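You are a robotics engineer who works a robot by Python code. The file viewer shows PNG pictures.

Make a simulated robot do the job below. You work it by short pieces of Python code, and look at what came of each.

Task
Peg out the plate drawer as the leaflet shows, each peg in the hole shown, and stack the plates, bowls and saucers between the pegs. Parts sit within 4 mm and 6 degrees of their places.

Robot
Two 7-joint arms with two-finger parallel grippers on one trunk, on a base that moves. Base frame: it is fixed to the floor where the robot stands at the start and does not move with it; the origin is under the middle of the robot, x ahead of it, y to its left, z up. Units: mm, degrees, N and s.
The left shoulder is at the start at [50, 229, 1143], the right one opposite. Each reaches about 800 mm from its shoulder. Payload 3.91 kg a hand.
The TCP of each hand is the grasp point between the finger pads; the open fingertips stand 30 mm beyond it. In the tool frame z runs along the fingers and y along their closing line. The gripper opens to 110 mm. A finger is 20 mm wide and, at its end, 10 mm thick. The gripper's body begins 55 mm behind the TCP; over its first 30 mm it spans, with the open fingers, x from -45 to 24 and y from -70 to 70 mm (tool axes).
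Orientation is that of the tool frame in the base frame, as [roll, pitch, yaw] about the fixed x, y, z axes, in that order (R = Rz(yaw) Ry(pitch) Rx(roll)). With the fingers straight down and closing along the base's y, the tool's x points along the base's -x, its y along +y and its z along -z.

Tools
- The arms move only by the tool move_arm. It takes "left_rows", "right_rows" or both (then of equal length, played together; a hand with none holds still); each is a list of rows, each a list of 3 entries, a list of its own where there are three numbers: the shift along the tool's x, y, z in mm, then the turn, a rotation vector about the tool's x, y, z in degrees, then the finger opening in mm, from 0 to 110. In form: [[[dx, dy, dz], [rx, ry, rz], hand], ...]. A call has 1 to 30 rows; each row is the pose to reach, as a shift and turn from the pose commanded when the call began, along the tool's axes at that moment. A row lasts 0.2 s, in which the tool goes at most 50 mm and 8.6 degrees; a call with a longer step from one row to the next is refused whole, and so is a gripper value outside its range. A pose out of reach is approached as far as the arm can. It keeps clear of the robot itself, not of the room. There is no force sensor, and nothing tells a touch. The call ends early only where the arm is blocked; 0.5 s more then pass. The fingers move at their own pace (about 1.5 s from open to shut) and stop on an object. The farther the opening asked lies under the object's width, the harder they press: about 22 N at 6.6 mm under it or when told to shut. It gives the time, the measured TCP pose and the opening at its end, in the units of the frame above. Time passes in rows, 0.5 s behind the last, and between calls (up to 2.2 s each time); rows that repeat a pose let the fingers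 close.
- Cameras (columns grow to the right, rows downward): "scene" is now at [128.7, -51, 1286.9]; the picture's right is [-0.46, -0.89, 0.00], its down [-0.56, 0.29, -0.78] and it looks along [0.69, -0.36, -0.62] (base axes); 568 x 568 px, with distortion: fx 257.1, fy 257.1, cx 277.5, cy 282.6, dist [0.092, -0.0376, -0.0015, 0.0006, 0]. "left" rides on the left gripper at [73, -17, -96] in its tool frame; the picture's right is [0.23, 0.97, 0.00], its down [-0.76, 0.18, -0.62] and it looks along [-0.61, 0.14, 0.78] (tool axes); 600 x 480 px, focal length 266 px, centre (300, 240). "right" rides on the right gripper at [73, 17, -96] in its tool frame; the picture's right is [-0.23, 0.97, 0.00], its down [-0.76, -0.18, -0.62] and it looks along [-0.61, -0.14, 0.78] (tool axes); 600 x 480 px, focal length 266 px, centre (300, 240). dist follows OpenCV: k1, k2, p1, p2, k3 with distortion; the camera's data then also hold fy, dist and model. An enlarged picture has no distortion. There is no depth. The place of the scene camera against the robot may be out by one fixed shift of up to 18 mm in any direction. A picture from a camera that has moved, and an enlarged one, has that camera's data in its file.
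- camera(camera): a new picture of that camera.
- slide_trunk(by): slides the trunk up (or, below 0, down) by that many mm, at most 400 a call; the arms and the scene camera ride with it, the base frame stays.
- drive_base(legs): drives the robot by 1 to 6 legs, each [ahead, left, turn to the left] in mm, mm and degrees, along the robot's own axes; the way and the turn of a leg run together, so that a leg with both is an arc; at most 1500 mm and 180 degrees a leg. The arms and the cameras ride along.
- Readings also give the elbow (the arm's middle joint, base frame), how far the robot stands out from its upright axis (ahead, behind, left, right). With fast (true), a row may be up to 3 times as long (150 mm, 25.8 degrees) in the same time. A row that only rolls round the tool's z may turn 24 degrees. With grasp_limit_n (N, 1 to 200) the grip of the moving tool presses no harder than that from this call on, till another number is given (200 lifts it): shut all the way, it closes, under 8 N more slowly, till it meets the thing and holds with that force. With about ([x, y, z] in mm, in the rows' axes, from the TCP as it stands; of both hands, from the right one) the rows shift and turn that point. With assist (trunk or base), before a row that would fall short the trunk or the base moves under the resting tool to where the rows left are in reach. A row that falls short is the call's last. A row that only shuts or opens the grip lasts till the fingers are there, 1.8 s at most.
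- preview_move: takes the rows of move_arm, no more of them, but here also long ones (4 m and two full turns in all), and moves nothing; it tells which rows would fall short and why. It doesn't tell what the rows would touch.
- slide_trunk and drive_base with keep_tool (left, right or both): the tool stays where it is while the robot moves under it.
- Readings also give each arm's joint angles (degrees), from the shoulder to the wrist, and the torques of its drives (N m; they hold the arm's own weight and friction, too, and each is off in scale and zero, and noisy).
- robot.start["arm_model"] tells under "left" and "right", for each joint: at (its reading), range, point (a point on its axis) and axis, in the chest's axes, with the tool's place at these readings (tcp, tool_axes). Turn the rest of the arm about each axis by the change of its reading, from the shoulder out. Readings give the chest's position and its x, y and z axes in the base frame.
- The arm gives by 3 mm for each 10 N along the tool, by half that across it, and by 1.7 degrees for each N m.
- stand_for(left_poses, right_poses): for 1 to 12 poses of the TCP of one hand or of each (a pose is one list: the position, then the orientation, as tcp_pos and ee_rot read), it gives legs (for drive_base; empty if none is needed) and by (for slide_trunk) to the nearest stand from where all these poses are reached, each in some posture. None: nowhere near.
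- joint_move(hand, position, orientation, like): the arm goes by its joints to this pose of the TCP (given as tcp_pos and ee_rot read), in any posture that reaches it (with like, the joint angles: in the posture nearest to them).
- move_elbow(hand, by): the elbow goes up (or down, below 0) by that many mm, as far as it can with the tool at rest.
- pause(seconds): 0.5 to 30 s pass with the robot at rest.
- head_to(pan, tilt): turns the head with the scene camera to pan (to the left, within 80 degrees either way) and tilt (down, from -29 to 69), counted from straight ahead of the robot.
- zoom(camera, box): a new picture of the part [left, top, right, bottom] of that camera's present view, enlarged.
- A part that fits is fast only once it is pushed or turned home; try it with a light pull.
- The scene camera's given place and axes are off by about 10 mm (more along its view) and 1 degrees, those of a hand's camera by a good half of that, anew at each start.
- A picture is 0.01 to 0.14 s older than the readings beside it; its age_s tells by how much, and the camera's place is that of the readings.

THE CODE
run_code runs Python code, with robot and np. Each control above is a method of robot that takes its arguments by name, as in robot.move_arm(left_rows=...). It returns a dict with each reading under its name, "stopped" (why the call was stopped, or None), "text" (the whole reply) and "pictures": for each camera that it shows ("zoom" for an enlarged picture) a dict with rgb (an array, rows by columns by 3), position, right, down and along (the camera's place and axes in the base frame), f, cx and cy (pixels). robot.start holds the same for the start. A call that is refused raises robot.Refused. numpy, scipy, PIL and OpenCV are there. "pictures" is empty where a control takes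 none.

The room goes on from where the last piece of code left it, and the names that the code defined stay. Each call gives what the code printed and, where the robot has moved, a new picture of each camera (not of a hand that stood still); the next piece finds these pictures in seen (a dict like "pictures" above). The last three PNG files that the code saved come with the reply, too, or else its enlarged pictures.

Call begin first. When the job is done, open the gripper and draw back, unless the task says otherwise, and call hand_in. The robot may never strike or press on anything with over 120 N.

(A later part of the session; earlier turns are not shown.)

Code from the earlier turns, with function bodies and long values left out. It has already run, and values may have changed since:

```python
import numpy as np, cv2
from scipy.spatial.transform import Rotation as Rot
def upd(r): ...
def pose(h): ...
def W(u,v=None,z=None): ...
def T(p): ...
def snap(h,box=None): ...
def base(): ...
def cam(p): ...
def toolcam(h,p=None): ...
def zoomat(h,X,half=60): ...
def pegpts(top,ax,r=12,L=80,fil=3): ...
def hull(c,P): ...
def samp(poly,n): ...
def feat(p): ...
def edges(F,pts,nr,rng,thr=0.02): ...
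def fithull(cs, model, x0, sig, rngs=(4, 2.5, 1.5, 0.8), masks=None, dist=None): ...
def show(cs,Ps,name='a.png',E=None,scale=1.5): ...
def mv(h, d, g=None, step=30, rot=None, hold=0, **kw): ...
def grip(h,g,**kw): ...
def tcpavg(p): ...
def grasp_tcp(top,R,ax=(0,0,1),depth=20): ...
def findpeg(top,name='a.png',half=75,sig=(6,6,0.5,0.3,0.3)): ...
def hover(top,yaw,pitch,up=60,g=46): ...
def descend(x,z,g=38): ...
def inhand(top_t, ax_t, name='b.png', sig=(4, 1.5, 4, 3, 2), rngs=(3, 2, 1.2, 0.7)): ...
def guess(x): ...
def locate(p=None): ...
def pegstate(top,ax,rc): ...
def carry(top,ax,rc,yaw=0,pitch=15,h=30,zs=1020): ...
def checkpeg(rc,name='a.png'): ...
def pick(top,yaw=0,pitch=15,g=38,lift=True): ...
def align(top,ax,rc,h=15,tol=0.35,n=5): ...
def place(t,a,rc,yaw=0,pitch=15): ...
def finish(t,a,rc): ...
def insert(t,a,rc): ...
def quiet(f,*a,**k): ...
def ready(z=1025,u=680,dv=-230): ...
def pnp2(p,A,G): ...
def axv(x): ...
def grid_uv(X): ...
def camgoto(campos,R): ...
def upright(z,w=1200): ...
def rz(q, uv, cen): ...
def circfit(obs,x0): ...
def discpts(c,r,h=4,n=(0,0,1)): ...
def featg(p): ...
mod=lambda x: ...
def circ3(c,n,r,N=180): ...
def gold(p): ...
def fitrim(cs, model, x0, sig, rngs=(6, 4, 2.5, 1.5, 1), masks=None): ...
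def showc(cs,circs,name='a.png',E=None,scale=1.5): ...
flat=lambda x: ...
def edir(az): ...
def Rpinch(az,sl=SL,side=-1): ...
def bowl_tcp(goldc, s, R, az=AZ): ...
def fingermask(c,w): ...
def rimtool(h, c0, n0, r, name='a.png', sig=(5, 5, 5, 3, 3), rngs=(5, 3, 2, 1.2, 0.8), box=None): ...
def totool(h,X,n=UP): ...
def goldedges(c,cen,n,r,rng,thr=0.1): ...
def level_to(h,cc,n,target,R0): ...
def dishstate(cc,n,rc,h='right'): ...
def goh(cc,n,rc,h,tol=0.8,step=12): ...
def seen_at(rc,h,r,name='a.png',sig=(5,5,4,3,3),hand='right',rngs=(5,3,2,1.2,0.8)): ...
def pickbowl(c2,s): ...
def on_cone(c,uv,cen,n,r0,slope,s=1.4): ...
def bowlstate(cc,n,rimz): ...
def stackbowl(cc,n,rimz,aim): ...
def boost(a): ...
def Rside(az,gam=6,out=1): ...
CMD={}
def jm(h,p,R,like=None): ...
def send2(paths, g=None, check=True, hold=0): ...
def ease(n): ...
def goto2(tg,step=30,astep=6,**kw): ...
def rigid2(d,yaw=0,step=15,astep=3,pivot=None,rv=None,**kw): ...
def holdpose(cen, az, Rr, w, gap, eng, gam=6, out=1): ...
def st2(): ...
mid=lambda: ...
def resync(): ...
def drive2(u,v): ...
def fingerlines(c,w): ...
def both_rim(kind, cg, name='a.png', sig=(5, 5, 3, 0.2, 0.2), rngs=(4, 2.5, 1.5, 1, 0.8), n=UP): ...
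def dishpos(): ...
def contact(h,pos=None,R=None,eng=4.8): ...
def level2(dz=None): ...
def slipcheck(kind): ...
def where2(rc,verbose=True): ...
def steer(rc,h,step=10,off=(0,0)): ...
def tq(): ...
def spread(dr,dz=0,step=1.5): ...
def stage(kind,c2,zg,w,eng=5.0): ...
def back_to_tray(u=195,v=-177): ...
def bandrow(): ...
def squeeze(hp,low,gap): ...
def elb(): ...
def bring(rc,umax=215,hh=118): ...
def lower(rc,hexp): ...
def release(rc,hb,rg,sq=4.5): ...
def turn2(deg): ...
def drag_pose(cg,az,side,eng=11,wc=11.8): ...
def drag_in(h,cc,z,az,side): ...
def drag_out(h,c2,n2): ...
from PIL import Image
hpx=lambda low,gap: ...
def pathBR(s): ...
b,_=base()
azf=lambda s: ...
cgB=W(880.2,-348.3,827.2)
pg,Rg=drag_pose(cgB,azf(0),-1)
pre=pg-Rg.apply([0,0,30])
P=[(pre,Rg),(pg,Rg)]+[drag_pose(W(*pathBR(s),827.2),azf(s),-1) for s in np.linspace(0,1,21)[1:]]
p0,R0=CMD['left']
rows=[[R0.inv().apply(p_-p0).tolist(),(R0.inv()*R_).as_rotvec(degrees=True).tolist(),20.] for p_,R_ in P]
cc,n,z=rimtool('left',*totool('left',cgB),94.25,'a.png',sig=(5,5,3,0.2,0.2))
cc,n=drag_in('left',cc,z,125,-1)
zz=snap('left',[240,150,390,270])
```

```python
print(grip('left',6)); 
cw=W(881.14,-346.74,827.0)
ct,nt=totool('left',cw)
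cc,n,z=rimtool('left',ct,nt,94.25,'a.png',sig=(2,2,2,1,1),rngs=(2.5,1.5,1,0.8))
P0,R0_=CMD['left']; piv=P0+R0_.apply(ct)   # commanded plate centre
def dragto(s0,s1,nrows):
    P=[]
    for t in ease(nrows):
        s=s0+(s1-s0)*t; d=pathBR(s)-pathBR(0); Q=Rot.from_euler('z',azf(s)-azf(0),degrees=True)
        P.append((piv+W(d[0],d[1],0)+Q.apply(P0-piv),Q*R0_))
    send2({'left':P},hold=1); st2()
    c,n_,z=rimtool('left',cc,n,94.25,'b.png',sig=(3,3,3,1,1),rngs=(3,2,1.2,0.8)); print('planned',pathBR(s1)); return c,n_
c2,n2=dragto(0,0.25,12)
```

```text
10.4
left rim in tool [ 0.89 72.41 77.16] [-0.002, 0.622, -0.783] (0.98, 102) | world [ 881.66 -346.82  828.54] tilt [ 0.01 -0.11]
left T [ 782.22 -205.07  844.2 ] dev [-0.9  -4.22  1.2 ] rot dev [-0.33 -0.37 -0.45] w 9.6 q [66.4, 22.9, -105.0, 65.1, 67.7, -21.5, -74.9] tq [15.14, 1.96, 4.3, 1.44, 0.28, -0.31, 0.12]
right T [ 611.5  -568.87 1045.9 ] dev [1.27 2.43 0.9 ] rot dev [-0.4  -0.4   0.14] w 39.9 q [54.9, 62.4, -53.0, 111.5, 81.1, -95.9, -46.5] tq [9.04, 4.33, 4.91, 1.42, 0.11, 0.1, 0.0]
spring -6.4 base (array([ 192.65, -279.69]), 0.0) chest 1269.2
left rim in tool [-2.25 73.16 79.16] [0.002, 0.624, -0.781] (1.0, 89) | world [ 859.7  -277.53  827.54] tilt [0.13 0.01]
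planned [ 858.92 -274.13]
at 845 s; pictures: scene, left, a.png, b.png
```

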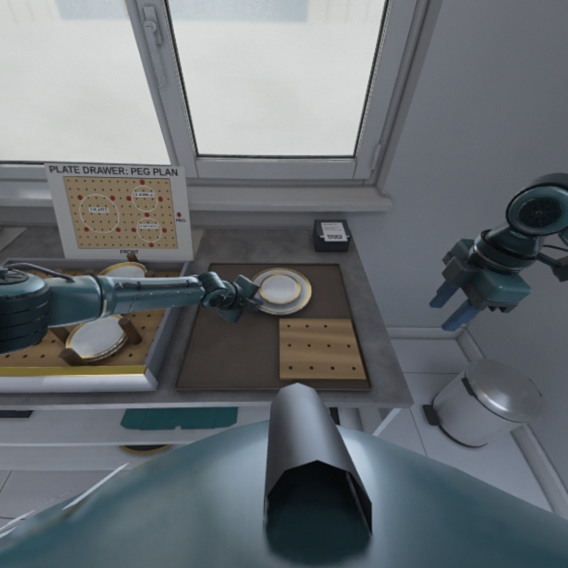

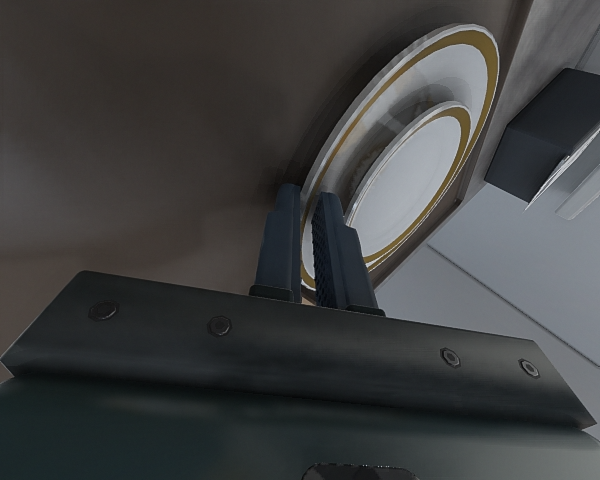

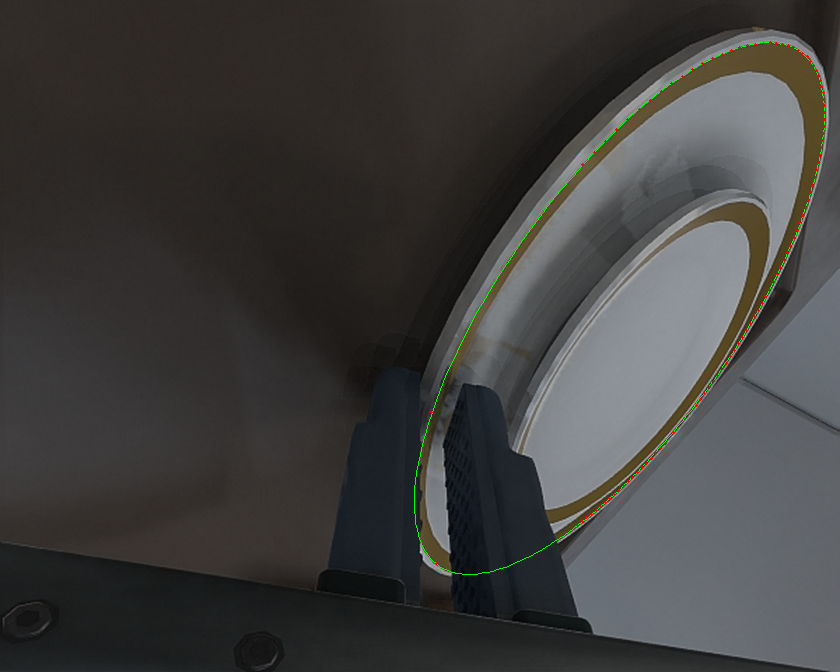

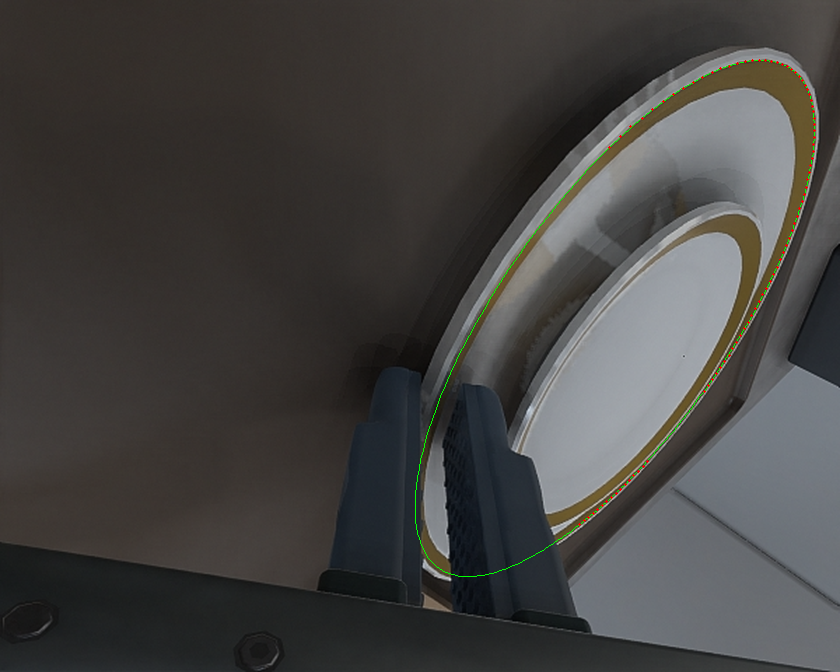

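```python
cc,n=c2,n2
c2,n2=dragto(0.25,0.5,14)
```

```text
left T [ 732.43 -168.59  843.4 ] dev [-0.4  -4.08  0.4 ] rot dev [-0.1 -0.4 -0.4] w 9.1 q [56.8, 33.7, -93.6, 84.3, 31.6, -36.0, -40.3] tq [11.52, 2.58, 4.24, 2.28, 0.4, -0.41, 0.19]
right T [ 611.4 -568.9 1046. ] dev [1.17 2.4  1.  ] rot dev [-0.4  -0.4   0.14] w 39.9 q [54.9, 62.4, -53.0, 111.5, 81.1, -95.9, -46.5] tq [8.88, 3.8, 4.83, 1.4, 0.04, 0.15, -0.03]
spring -5.8 base (array([ 192.65, -279.69]), 0.0) chest 1269.2
left rim in tool [-4.16 73.97 80.39] [0.007, 0.621, -0.783] (0.99, 92) | world [ 825.18 -222.7   827.89] tilt [0.08 0.21]
planned [ 822.6  -217.15]
at 848 s; pictures: scene, left, b.png
```

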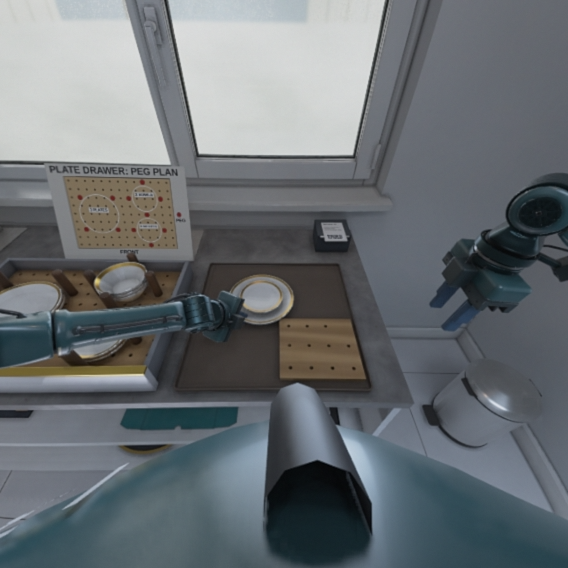

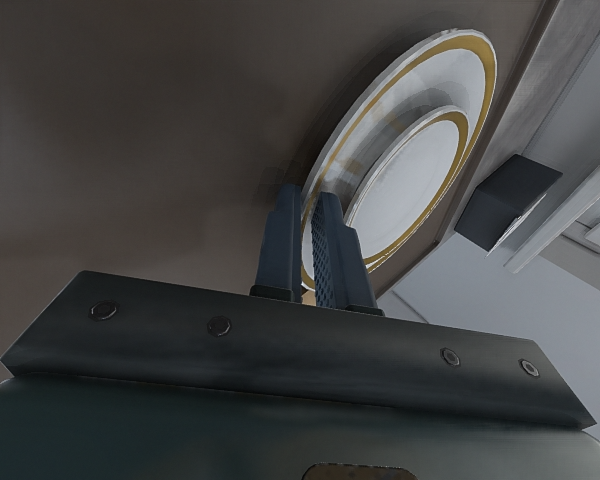

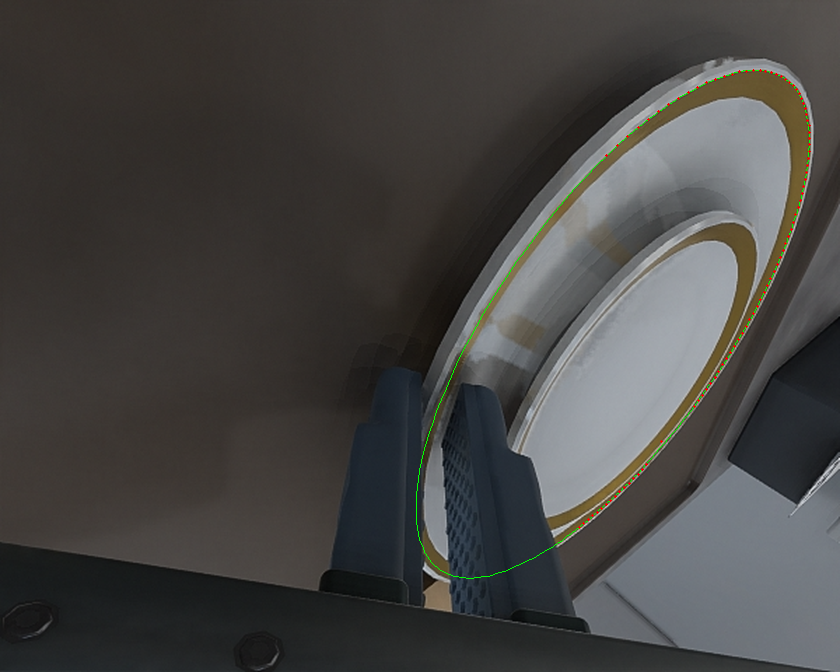

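```python
elb()
grip('left',20)
cc,n,z=rimtool('left',c2,n2,94.25,None,sig=(3,3,3,0.5,0.5),rngs=(3,2,1.2,0.8))
p_,R_=tcpavg(z); cw=p_+R_.apply(cc); cw[2]=827.2; a=azf(0.5)
pg,Rg=drag_pose(cw,a,-1,10.5,11.5); d=pg-p_; print('correction',T(d))
assert np.linalg.norm(d)<9
goto2({'left':(CMD['left'][0]+d,CMD['left'][1])},step=2,hold=1)
print(grip('left',5.5))
ct,nt=totool('left',cw)
cc,n,z=rimtool('left',ct,nt,94.25,'a.png',sig=(2,2,2,1,1),rngs=(2.5,1.5,1,0.8))
P0,R0_=CMD['left']; piv=P0+R0_.apply(ct); off=pathBR(0.5)-T(cw)[:2]; print('off',off)
def dragto(s0,s1,nrows):
    P=[]
    for t in ease(nrows):
        s=s0+(s1-s0)*t; d=pathBR(s)-pathBR(0.5)+off*min(1,(s-0.5)/0.12); Q=Rot.from_euler('z',azf(s)-azf(0.5),degrees=True)
        P.append((piv+W(d[0],d[1],0)+Q.apply(P0-piv),Q*R0_))
    send2({'left':P},hold=1); st2(); elb()
    c,n_,z=rimtool('left',cc,n,94.25,'b.png',sig=(3,3,3,1,1),rngs=(3,2,1.2,0.8)); print('planned',pathBR(s1)); return c,n_
c2,n2=dragto(0.5,0.75,14)
```

```text
left elbow [ 464.54  106.39 1120.7 ] q [56.8, 33.7, -93.6, 84.3, 31.6, -36.0, -40.3]
right elbow [ 381.77 -776.15 1187.7 ] q [54.9, 62.4, -53.0, 111.5, 81.1, -95.9, -46.5]
left rim in tool [-5.27 75.42 80.12] [-0.017, 0.613, -0.79] (0.68, 113) | world [ 825.43 -221.98  826.37] tilt [-0.51 -0.81]
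correction [ 1.53 -6.32 -1.34]
11.4
left rim in tool [ 0.48 72.09 74.98] [0.004, 0.619, -0.785] (0.98, 102) | world [ 824.49 -222.34  827.9 ] tilt [-0.02 -0.01]
off [-2.83  4.83]
left T [ 667.76 -153.85  842.  ] dev [-0.16 -3.51  0.34] rot dev [ 0.03 -0.73 -0.45] w 10.8 q [47.3, 38.7, -88.9, 99.8, 12.6, -53.1, -18.4] tq [9.7, 2.36, 3.48, 3.28, 0.61, -0.12, 0.23]
right T [ 611.5  -568.87 1046.  ] dev [1.27 2.43 1.  ] rot dev [-0.4  -0.4   0.14] w 39.9 q [54.9, 62.4, -53.0, 111.5, 81.2, -96.0, -46.5] tq [8.63, 4.16, 4.72, 1.37, 0.06, 0.19, 0.01]
spring -5.2 base (array([ 192.75, -279.66]), 0.0) chest 1268.5
left elbow [ 426.81  128.83 1095.5 ] q [47.3, 38.7, -88.9, 99.8, 12.6, -53.1, -18.4]
right elbow [ 377.29 -777.24 1187.1 ] q [54.9, 62.4, -53.0, 111.5, 81.2, -96.0, -46.5]
left rim in tool [ 0.48 71.91 76.32] [0.007, 0.628, -0.778] (0.95, 98) | world [ 767.82 -178.36  827.6 ] tilt [0.17 0.08]
planned [ 767.53 -178.17]
at 853 s; pictures: scene, left, a.png, b.png
```

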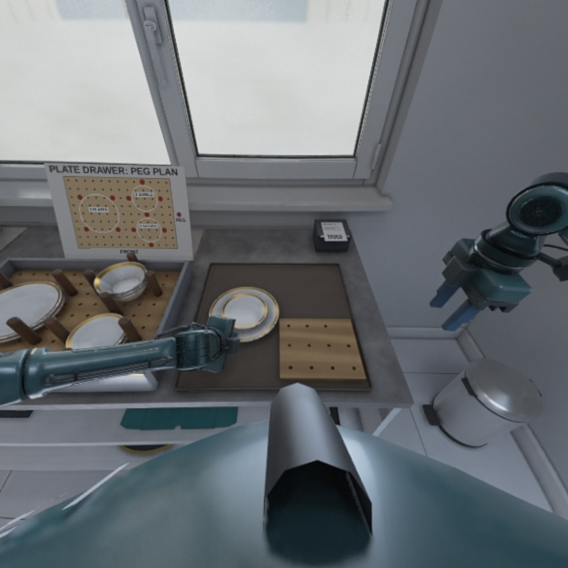

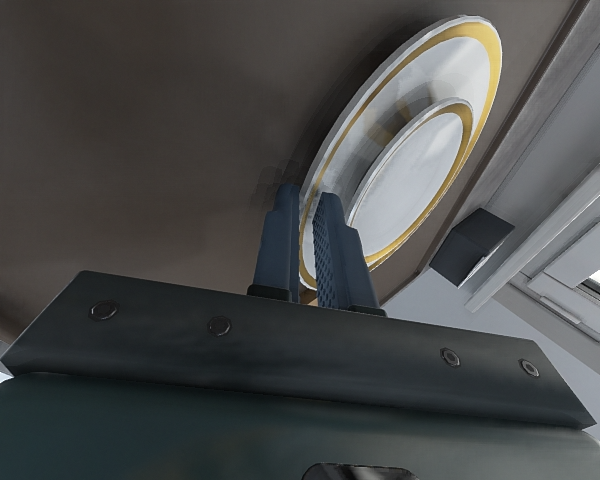

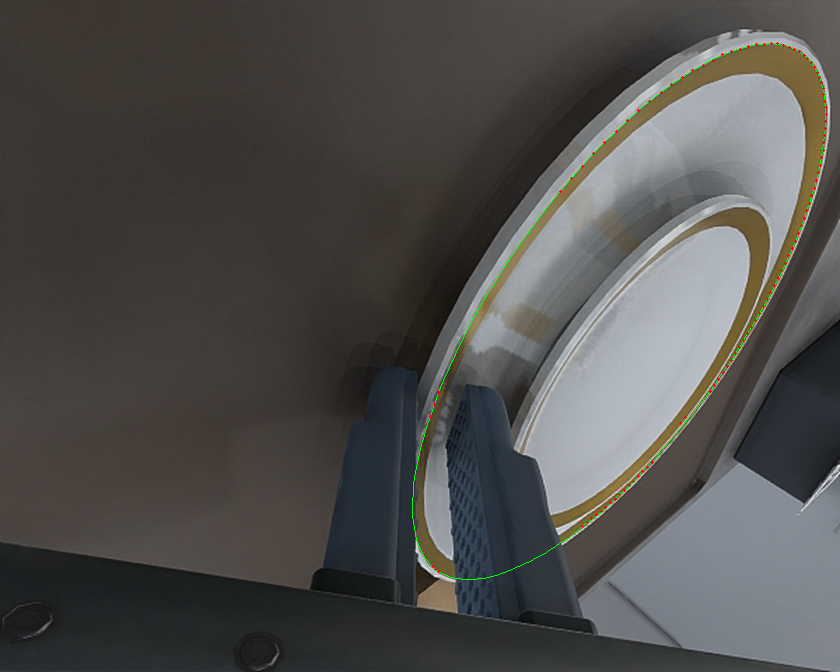

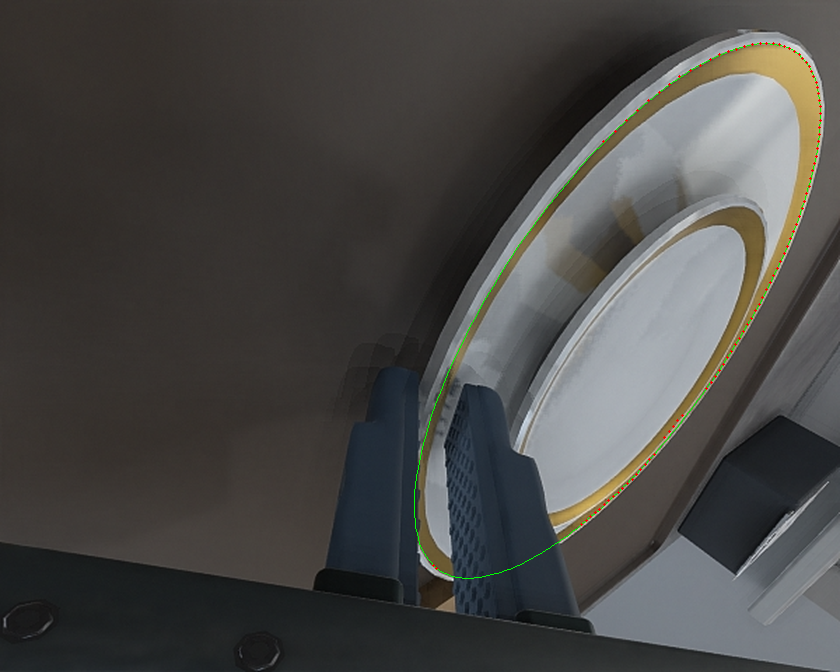

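```python
cc,n=c2,n2
c2,n2=dragto(0.75,1.0,14)
cwB,swB=drag_out('left',c2,n2); print(cwB,swB); elb()
```

```text
left T [ 588.26 -156.65  840.9 ] dev [ 0.63 -1.8  -0.76] rot dev [ 0.2 -1.  -0.5] w 10.8 q [37.0, 38.4, -87.3, 112.0, -0.3, -73.3, -2.4] tq [5.54, 1.35, 1.18, 4.49, 1.07, -0.18, 0.13]
right T [ 611.4 -568.9 1046. ] dev [1.17 2.4  1.  ] rot dev [-0.4  -0.4   0.14] w 39.9 q [54.9, 62.4, -53.0, 111.5, 81.2, -96.0, -46.5] tq [8.99, 4.29, 5.03, 1.41, 0.06, 0.19, -0.04]
spring -3.0 base (array([ 192.75, -279.66]), 0.0) chest 1268.5
left elbow [ 395.11  126.65 1063.6 ] q [37.0, 38.4, -87.3, 112.0, -0.3, -73.3, -2.4]
right elbow [ 377.29 -777.24 1187.1 ] q [54.9, 62.4, -53.0, 111.5, 81.2, -96.0, -46.5]
left rim in tool [ 1.27 71.89 77.07] [0.002, 0.629, -0.777] (0.86, 102) | world [ 692.48 -155.8   826.9 ] tilt [ 0.03 -0.02]
planned [ 690. -158.]
left rim in tool [  2.08  75.21 110.38] [-0.031, 0.622, -0.783] (0.7, 135) | world [ 696.17 -155.45  824.33] tilt [ 0.37 -1.47]
left rim in tool [ 0.59 78.54 98.57] [-0.013, 0.622, -0.783] (1.0, 92) | world [ 691.5  -156.86  835.69] tilt [ 0.36 -0.47]
[ 696.17 -155.45  824.33] [ 691.5  -156.86  835.69]
left elbow [ 416.84  144.57 1105.6 ] q [46.3, 42.6, -80.7, 134.5, 14.6, -92.7, -6.4]
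right elbow [ 377.29 -777.24 1187.1 ] q [54.9, 62.4, -53.0, 111.5, 81.2, -96.0, -46.5]
at 860 s; pictures: scene, left, a.png, b.png
```

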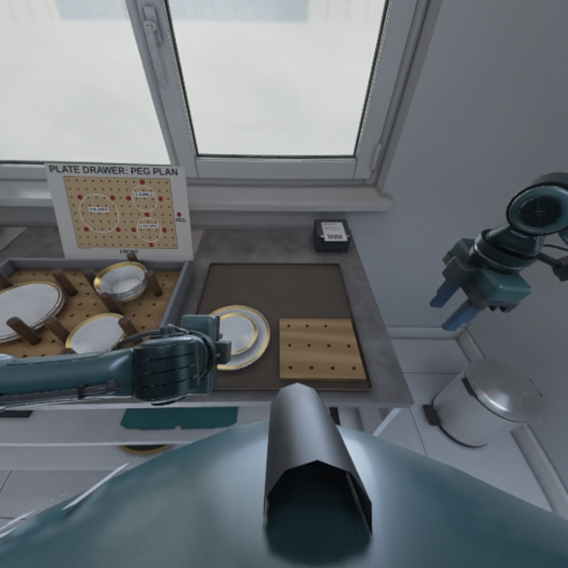

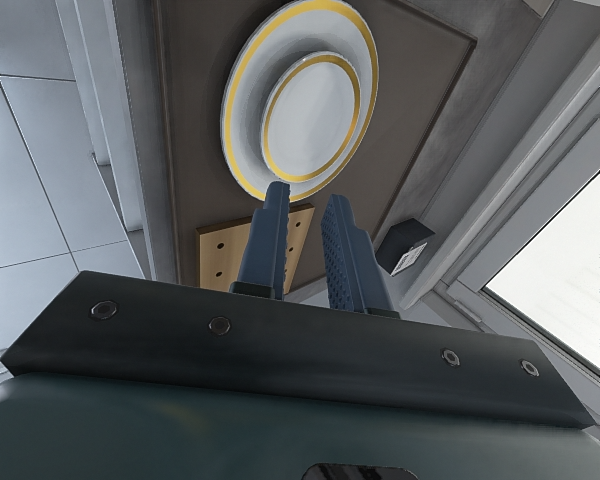

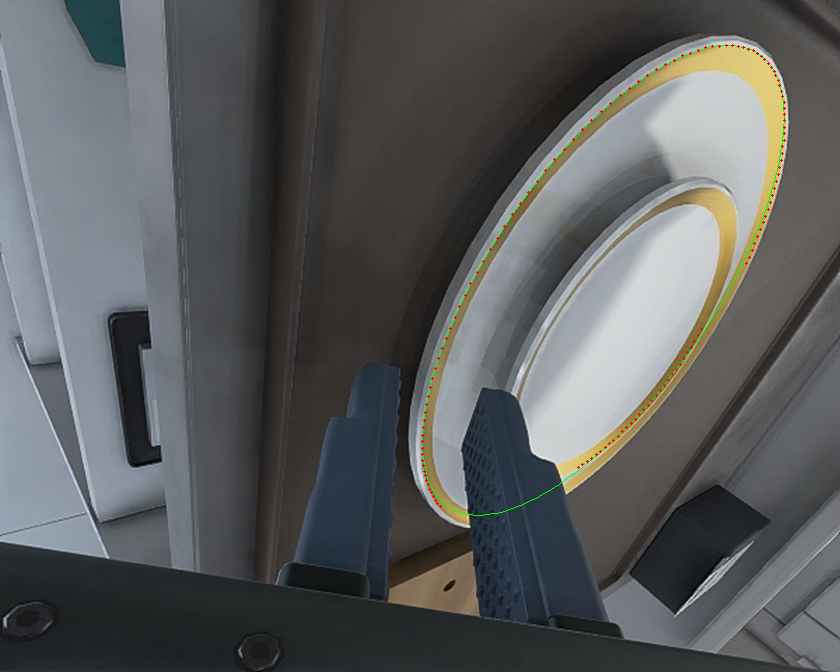

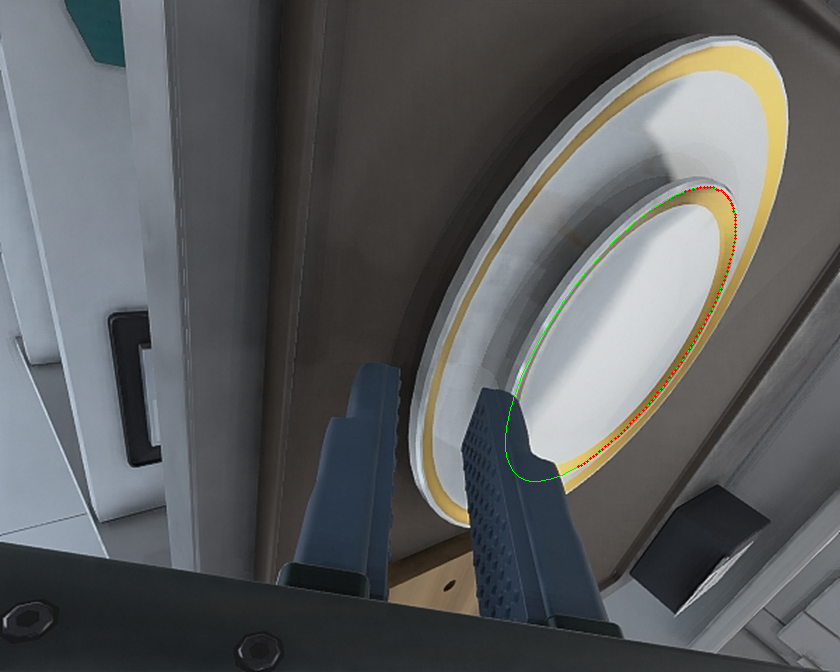

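```python
b,_=base()
goto2({'left':(W(b[0]+450,b[1]+120,1030),Rside(100)),'right':(W(b[0]+470,b[1]-120,1030),Rside(-80))},step=25,hold=1)
drive2(195,-157); st2(); elb()
```

```text
left T [ 644.51  -38.53 1030.  ] dev [ 0.49 -3.14  0.  ] rot dev [-0.18 -0.13 -0.07] w 20.8 q [59.1, 32.2, -59.4, 103.3, 69.0, -101.3, -19.2] tq [14.07, 0.38, 5.41, 2.87, 0.09, -0.08, -0.01]
right T [ 663.47 -272.25 1031.3 ] dev [-0.49  3.14  1.3 ] rot dev [-0.03 -0.41  0.07] w 39.9 q [62.6, 30.8, -61.8, 96.9, 71.4, -100.3, -41.9] tq [12.34, 1.37, 4.53, 2.53, 0.07, 0.22, -0.02]
spring -6.3 base (array([ 193.68, -156.23]), 0.1999999999999993) chest 1268.9
left elbow [ 482.43  224.86 1137.7 ] q [59.1, 32.2, -59.4, 103.3, 69.0, -101.3, -19.2]
right elbow [ 490.87 -530.38 1150.5 ] q [62.6, 30.8, -61.8, 96.9, 71.4, -100.3, -41.9]
at 865 s; pictures: scene, right, left
```

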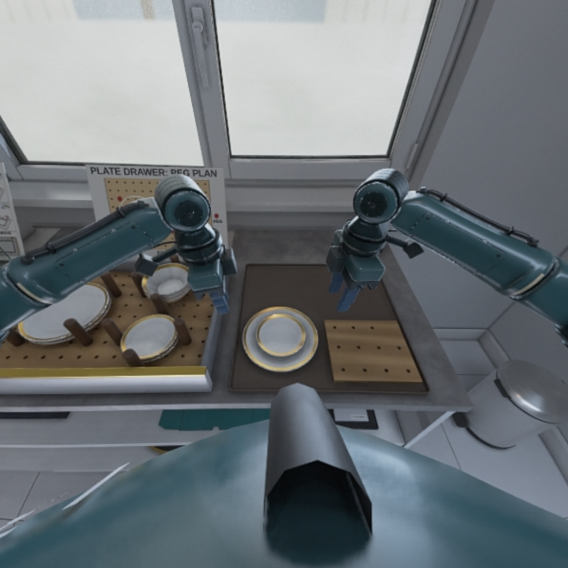

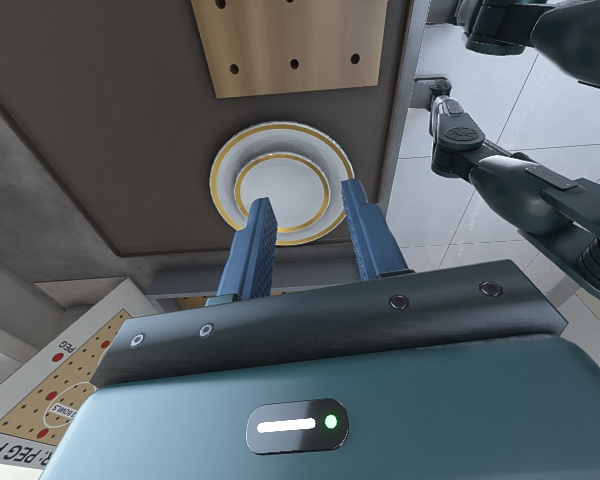

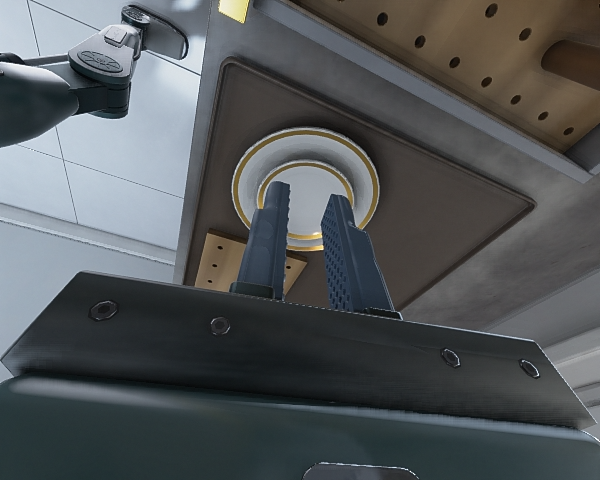

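```python
upd(robot.move_elbow(hand='left',by=150)); upd(robot.pause(seconds=0.5)); st2(); elb()
CMD['left']=(pose('left')[0]+W(0,0.9,0),CMD['left'][1]); CMD['right']=(pose('right')[0]-W(0,0.9,1.0),CMD['right'][1])
st2()
AZS={'left':135,'right':-45}
cg,hp,low=stage('saucer',(691.5,-156.5),834.8,30,eng=4.8); elb()
```

```text
left T [ 644.48  -38.43 1029.9 ] dev [ 0.46 -3.04 -0.1 ] rot dev [-0.18 -0.13 -0.07] w 20.8 q [83.7, 37.6, -91.2, 103.2, 85.6, -80.1, -14.5] tq [14.04, 0.17, 6.25, 1.0, 0.04, -0.11, -0.01]
right T [ 663.47 -272.25 1031.3 ] dev [-0.49  3.14  1.3 ] rot dev [-0.03 -0.41  0.07] w 39.9 q [62.5, 30.8, -61.9, 96.8, 71.4, -100.2, -42.0] tq [12.82, 1.25, 4.7, 2.4, 0.06, 0.17, -0.03]
spring -6.2 base (array([ 193.68, -156.23]), 0.1999999999999993) chest 1268.1
left elbow [ 500.18  246.14 1238.6 ] q [83.7, 37.6, -91.2, 103.2, 85.6, -80.1, -14.5]
right elbow [ 490.87 -530.38 1150.5 ] q [62.5, 30.8, -61.9, 96.8, 71.4, -100.2, -42.0]
left T [ 644.48  -38.43 1029.9 ] dev [ 0.  -0.9  0. ] rot dev [-0.18 -0.13 -0.07] w 20.8 q [83.7, 37.6, -91.2, 103.2, 85.6, -80.1, -14.5] tq [14.04, 0.17, 6.25, 1.0, 0.04, -0.11, -0.01]
right T [ 663.47 -272.25 1031.3 ] dev [-0.   0.9  1. ] rot dev [-0.03 -0.41  0.07] w 39.9 q [62.5, 30.8, -61.9, 96.8, 71.4, -100.2, -42.0] tq [12.82, 1.25, 4.7, 2.4, 0.06, 0.17, -0.03]
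spring -1.8 base (array([ 193.68, -156.23]), 0.1999999999999993) chest 1268.1
left gap [ 0.44 -2.1 ] eng [-70.71 -70.5 ] side 5.3 world [ 694.09 -157.44  835.32] tilt [ 0.04 -0.2 ] 1.0, 92
right gap [-3.89 -4.76] eng [-72.18 -71.99] side 1.7 world [ 693.28 -158.5   834.28] tilt [-0.01 -0.04] 1.0, 102
dish at [ 693.69 -157.97  834.8 ]
left T [ 635.23 -102.53  855.2 ] dev [-2.39 -0.64 -0.22] rot dev [-0.42 -0.14 -0.12] w 30.6 q [66.6, 22.0, -100.3, 87.3, 65.3, -65.1, 26.9] tq [14.15, -0.43, 5.32, 2.45, -0.06, -0.02, -0.04]
right T [ 751.26 -213.3   856.2 ] dev [1.5  0.74 0.78] rot dev [ 0.07 -0.49  0.26] w 30.2 q [60.3, 3.1, -71.4, 39.8, 64.3, -78.0, -101.0] tq [14.32, -0.8, 2.46, 3.37, 0.09, 0.17, -0.06]
spring 1.8 base (array([ 193.68, -156.23]), 0.1999999999999993) chest 1270.1
left gap [3.83 2.45] eng [4.34 4.44] side 3.0 world [ 693.11 -156.26  834.98] tilt [0.   0.07] 1.0, 23
right gap [5.37 5.02] eng [3.61 3.82] side 0.8 world [ 693.2  -158.42  834.35] tilt [0.04 0.02] 1.0, 20
left elbow [ 513.31  172.49 1146.7 ] q [66.6, 22.0, -100.3, 87.3, 65.3, -65.1, 26.9]
right elbow [ 515.04 -381.12 1121.6 ] q [60.3, 3.1, -71.4, 39.8, 64.3, -78.0, -101.0]
at 872 s; pictures: scene, right, left, a.png
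```

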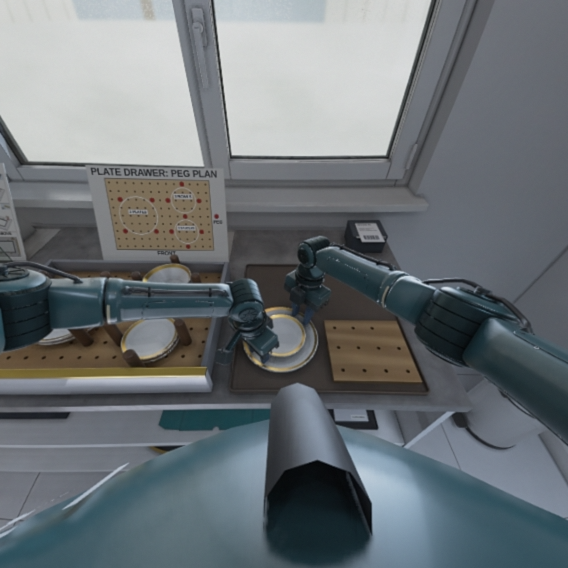

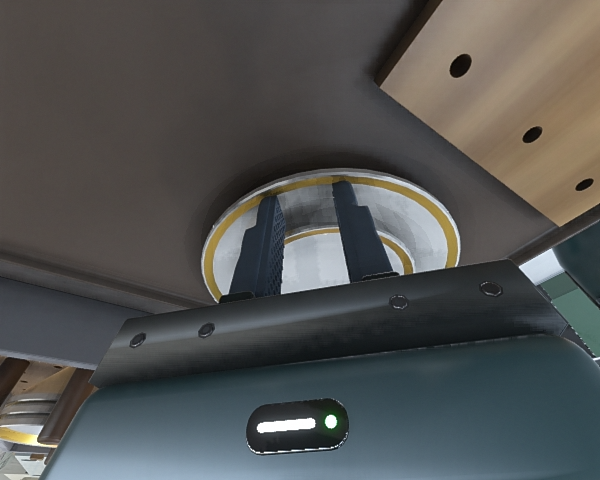

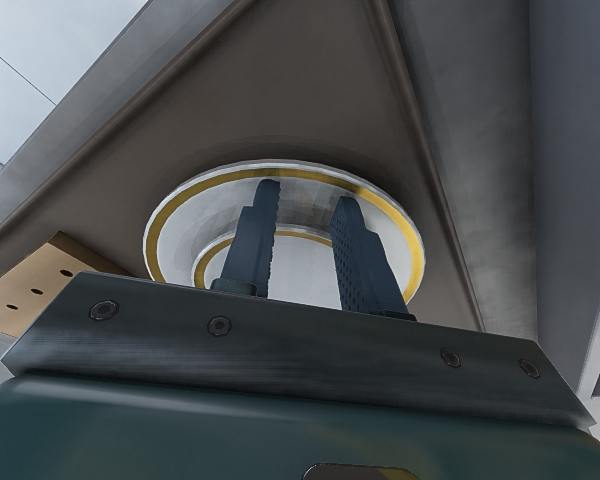

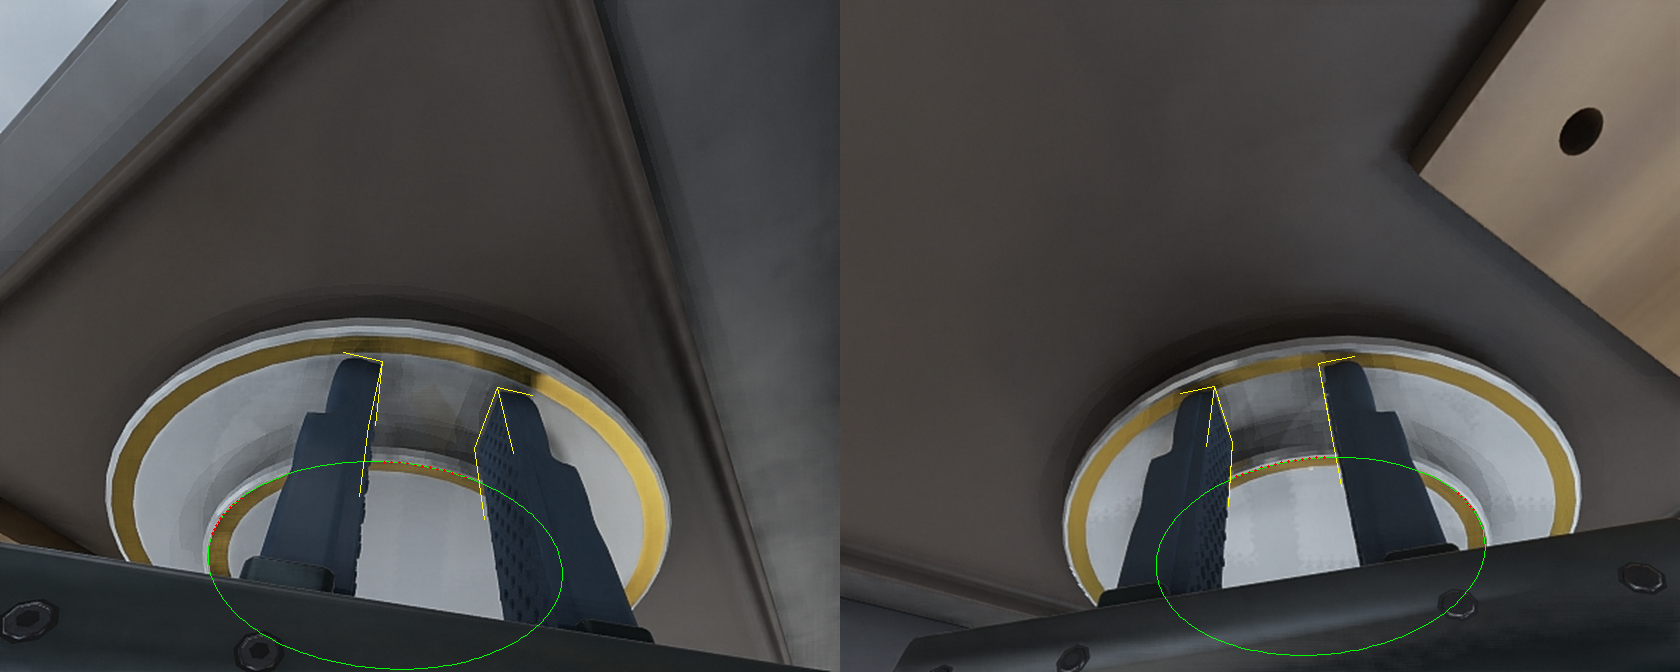

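```python
goto2({'left':(CMD['left'][0]+CMD['left'][1].apply([0,3.0,0])-[0,0,0.3],CMD['left'][1]),'right':(CMD['right'][0]-[0,0,0.9],CMD['right'][1])},step=1.5,hold=1); st2()
o=both_rim('saucer',cg,None,sig=(5,5,3,0.2,0.2))
```

```text
left T [ 638.69 -101.55  855.4 ] dev [-1.04 -1.78  0.28] rot dev [-0.42 -0.14 -0.12] w 30.6 q [66.6, 22.1, -100.2, 86.9, 65.5, -64.9, 26.4] tq [14.91, 0.19, 5.72, 2.32, -0.03, -0.07, -0.04]
right T [ 751.23 -213.21  855.9 ] dev [1.47 0.83 1.38] rot dev [ 0.14 -0.56  0.15] w 30.1 q [60.2, 3.1, -71.4, 39.7, 64.3, -77.8, -101.1] tq [13.71, -0.47, 2.55, 3.11, 0.1, 0.16, 0.02]
spring -0.1 base (array([ 193.68, -156.23]), 0.1999999999999993) chest 1270.1
left gap [2.89 2.54] eng [4.09 4.2 ] side 0.8 world [ 693.97 -156.53  834.9 ] tilt [0.01 0.03] 1.0, 26
right gap [5.27 4.87] eng [3.89 4.15] side 0.9 world [ 693.28 -158.43  834.35] tilt [0.02 0.04] 1.0, 21
at 873 s; pictures: scene, 1729_zoom.png, 1730_zoom.png
```

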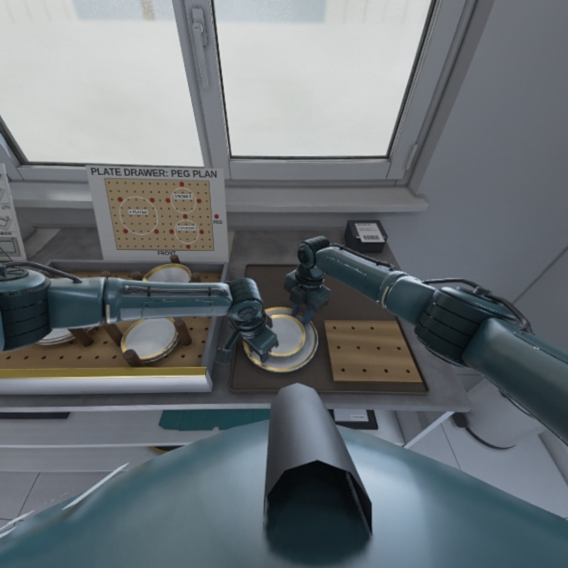

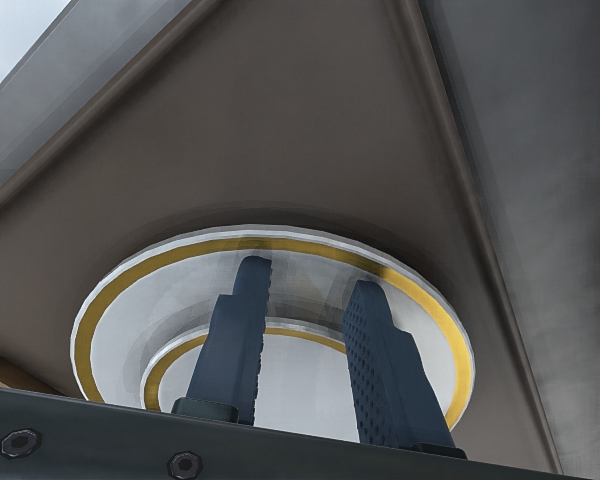

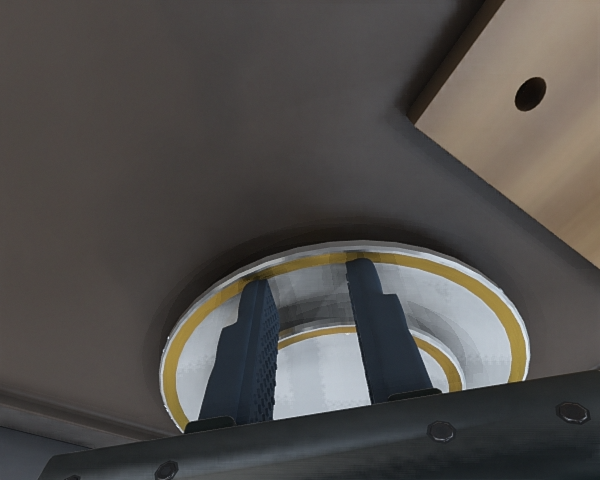

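```python
rigid2([0,0,-0.6],step=1)
spread(-5.5,step=2); spread(-5.0,step=1.5); st2()
bandrow(); rigid2([0,0,5],step=2,hold=1); bandrow(); upd(robot.pause(seconds=3)); bandrow()
rigid2([0,0,15],step=5,hold=1); bandrow()
cm=(contact('left')+contact('right'))/2+[0,0,3.4]
o=both_rim('saucer',cm,'a.png',sig=(5,5,4,4,4)); st2()
```

```text
left T [ 644.57 -105.58  853.  ] dev [-2.45  1.76 -1.52] rot dev [0.07 0.21 0.09] w 30.7 q [66.6, 20.6, -99.9, 84.5, 66.4, -65.4, 25.1] tq [16.98, -3.5, 8.26, 1.94, -0.51, 1.52, -0.04]
right T [ 745.99 -211.18  855.6 ] dev [ 3.51 -4.71  1.68] rot dev [-0.64 -1.06  0.17] w 30.2 q [59.7, 3.7, -71.8, 42.1, 63.2, -78.2, -99.2] tq [12.08, -4.76, 2.56, 5.51, 1.44, -0.26, 0.11]
spring 8.8 base (array([ 193.68, -156.23]), 0.1999999999999993) chest 1270.1
band inner row [235.2, 229.5]
band inner row [235.2, 229.3]
band inner row [235.2, 229.3]
band inner row [235.2, 229.5]
left gap [-1.32 -0.45] eng [5.31 5.35] side -1.8 world [ 693.98 -159.56  852.7 ] tilt [0.12 0.06] 1.0, 30
right gap [-0.53 -0.73] eng [4.82 5.01] side 0.4 world [ 692.69 -160.58  851.62] tilt [0.16 0.2 ] 1.0, 23
left T [ 643.42 -105.94  872.4 ] dev [-3.6   1.4  -2.12] rot dev [ 0.14  0.28 -0.01] w 30.7 q [68.2, 21.6, -98.9, 87.2, 67.3, -67.6, 26.0] tq [18.08, -2.5, 9.13, 2.57, -0.5, 1.51, -0.02]
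right T [ 745.93 -210.99  873.1 ] dev [ 3.45 -4.52 -0.82] rot dev [-0.71 -0.85  0.29] w 30.6 q [60.5, 5.3, -71.3, 46.3, 63.3, -80.8, -97.2] tq [13.03, -4.4, 3.2, 5.55, 1.55, -0.01, 0.11]
spring 9.1 base (array([ 193.68, -156.23]), 0.1999999999999993) chest 1270.1
at 881 s; pictures: scene, right, left, a.png
```

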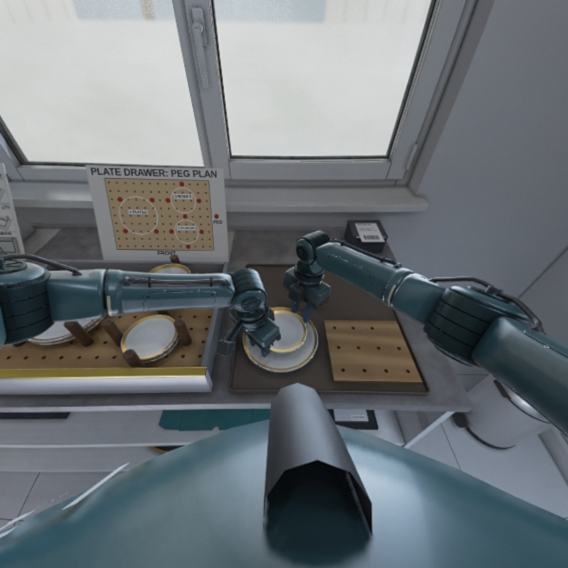

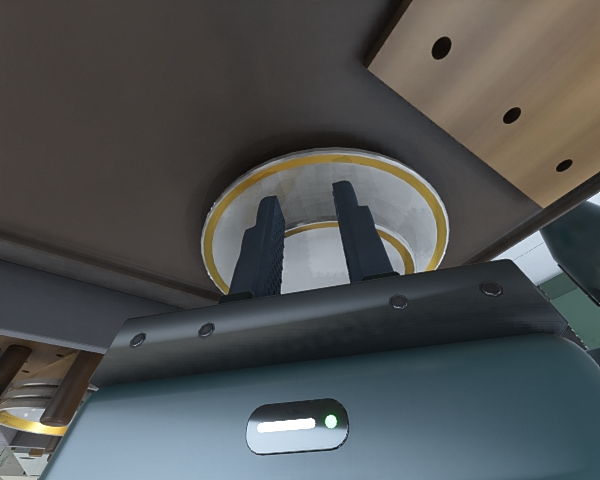

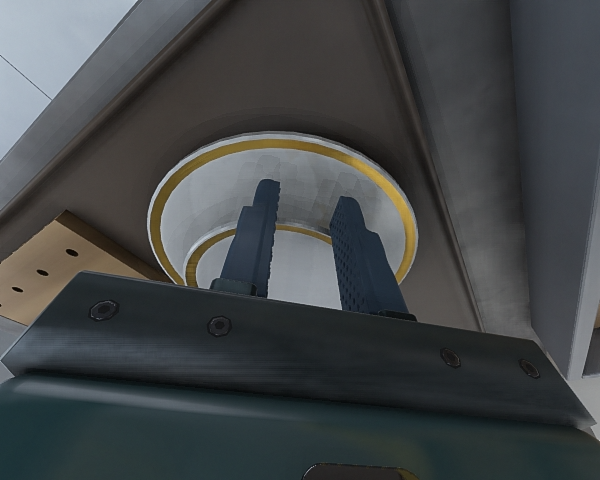

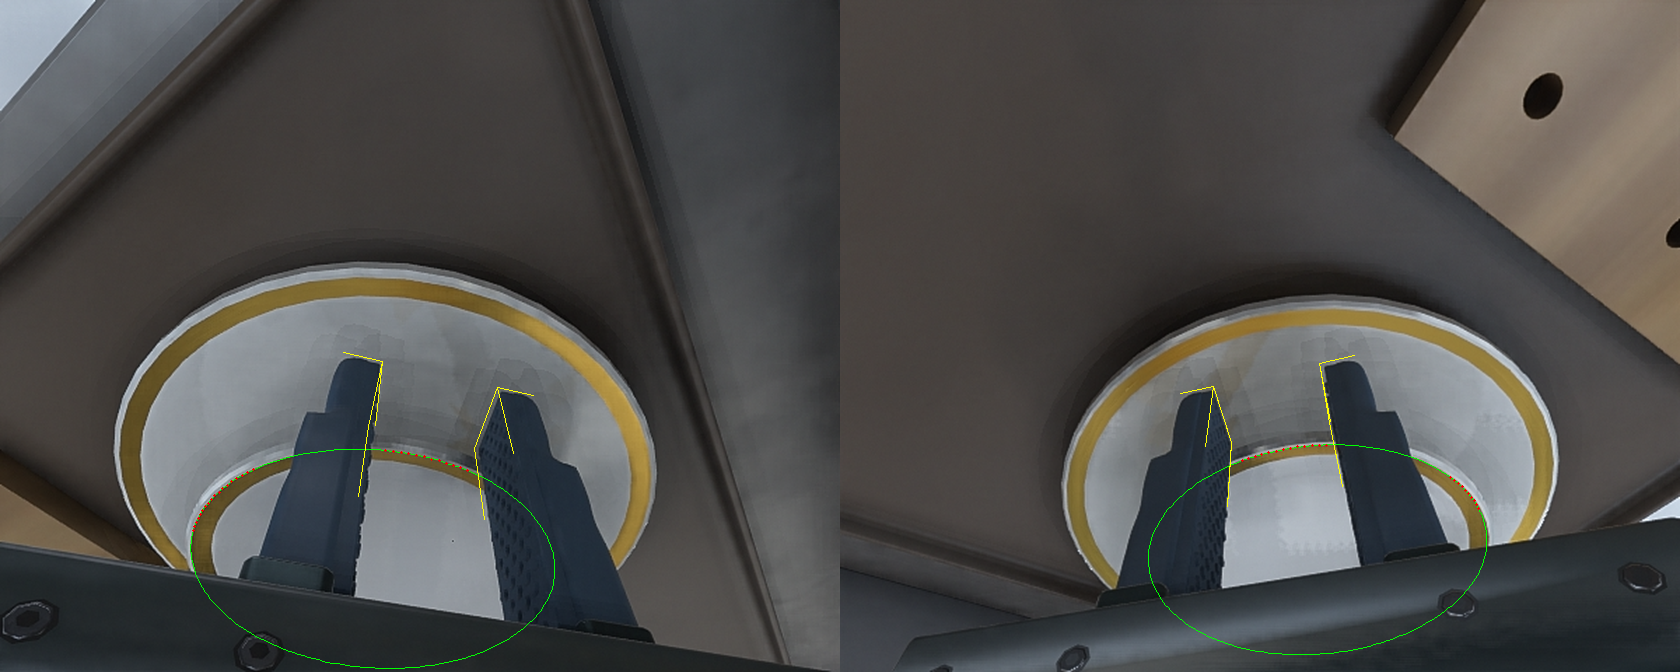

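```python
rigid2([0,0,-16],step=5); rigid2([0,0,-3.5],step=1.5,hold=1)
cm=(contact('left')+contact('right'))/2+[0,0,3.4]
o=both_rim('saucer',cm,None,sig=(5,5,4,4,4)); print(tq())
assert (o['left']['world'][2]+o['right']['world'][2])/2<835.8
spread(4.5,0.3); spread(3)
goto2({'left':(CMD['left'][0]+CMD['left'][1].apply([0,-1.5,0]),CMD['left'][1])},step=1.5,hold=1)
o=both_rim('saucer',np.r_[cm[:2],834.8],None,sig=(5,5,3,0.2,0.2))
spread(-2.5,step=2); spread(-5.2,step=1.5); st2()
bandrow(); rigid2([0,0,5],step=2,hold=1); bandrow()
rigid2([0,0,15],step=5,hold=1); bandrow()
cm=(contact('left')+contact('right'))/2+[0,0,3.4]
o=both_rim('saucer',cm,'a.png',sig=(5,5,4,4,4)); st2()
```

```text
left gap [-0.96  0.04] eng [4.8  4.71] side -2.1 world [ 694.65 -159.84  833.25] tilt [0.37 0.22] 1.0, 30
right gap [-0.97 -0.92] eng [4.92 5.25] side -0.1 world [ 694.02 -160.93  833.38] tilt [0.29 0.24] 1.0, 23
[17.1, 11.8]
left gap [1.66 1.6 ] eng [3.19 3.25] side 0.1 world [ 694.55 -158.61  833.86] tilt [0.04 0.06] 1.0, 28
right gap [0.67 0.24] eng [5.16 5.37] side 0.9 world [ 694.41 -160.95  835.08] tilt [-0.02 -0.09] 1.0, 24
left T [ 642.89 -105.9   854.8 ] dev [-3.27  2.59 -0.52] rot dev [0.28 0.28 0.  ] w 30.8 q [67.0, 20.4, -100.3, 84.6, 66.7, -65.7, 25.7] tq [17.47, -3.9, 8.8, 1.88, -0.72, 1.87, -0.07]
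right T [ 744.71 -212.11  854.6 ] dev [ 2.42 -5.72 -0.12] rot dev [-0.71 -0.99  0.28] w 30.5 q [60.3, 4.1, -73.7, 42.6, 64.9, -77.6, -98.5] tq [11.92, -5.07, 2.81, 6.73, 1.7, -0.08, 0.15]
spring 9.9 base (array([ 193.68, -156.23]), 0.1999999999999993) chest 1270.0
band inner row [233.5, 229.3]
band inner row [233.7, 229.2]
band inner row [233.7, 229.2]
left gap [-1.32 -0.73] eng [4.22 4.08] side -1.2 world [ 695.98 -157.97  853.13] tilt [-0.6   1.15] 1.0, 29
right gap [-1.22 -1.2 ] eng [5.26 5.54] side -0.0 world [ 693.84 -160.83  853.26] tilt [-0.62  1.04] 1.0, 24
left T [ 644.67 -104.92  873.1 ] dev [-1.48  3.57 -2.22] rot dev [0.35 0.5  0.19] w 30.9 q [68.5, 21.3, -99.3, 86.9, 67.7, -67.7, 26.1] tq [17.93, -3.1, 9.04, 2.64, -0.6, 1.87, -0.11]
right T [ 745.29 -211.3   875.3 ] dev [ 3.01 -4.91  0.58] rot dev [-0.71 -0.99  0.18] w 30.5 q [61.4, 5.7, -73.2, 46.7, 65.0, -80.2, -96.4] tq [12.43, -5.75, 3.58, 6.17, 1.71, 0.11, 0.07]
spring 9.2 base (array([ 193.68, -156.23]), 0.1999999999999993) chest 1270.0
at 889 s; pictures: scene, a.png
```

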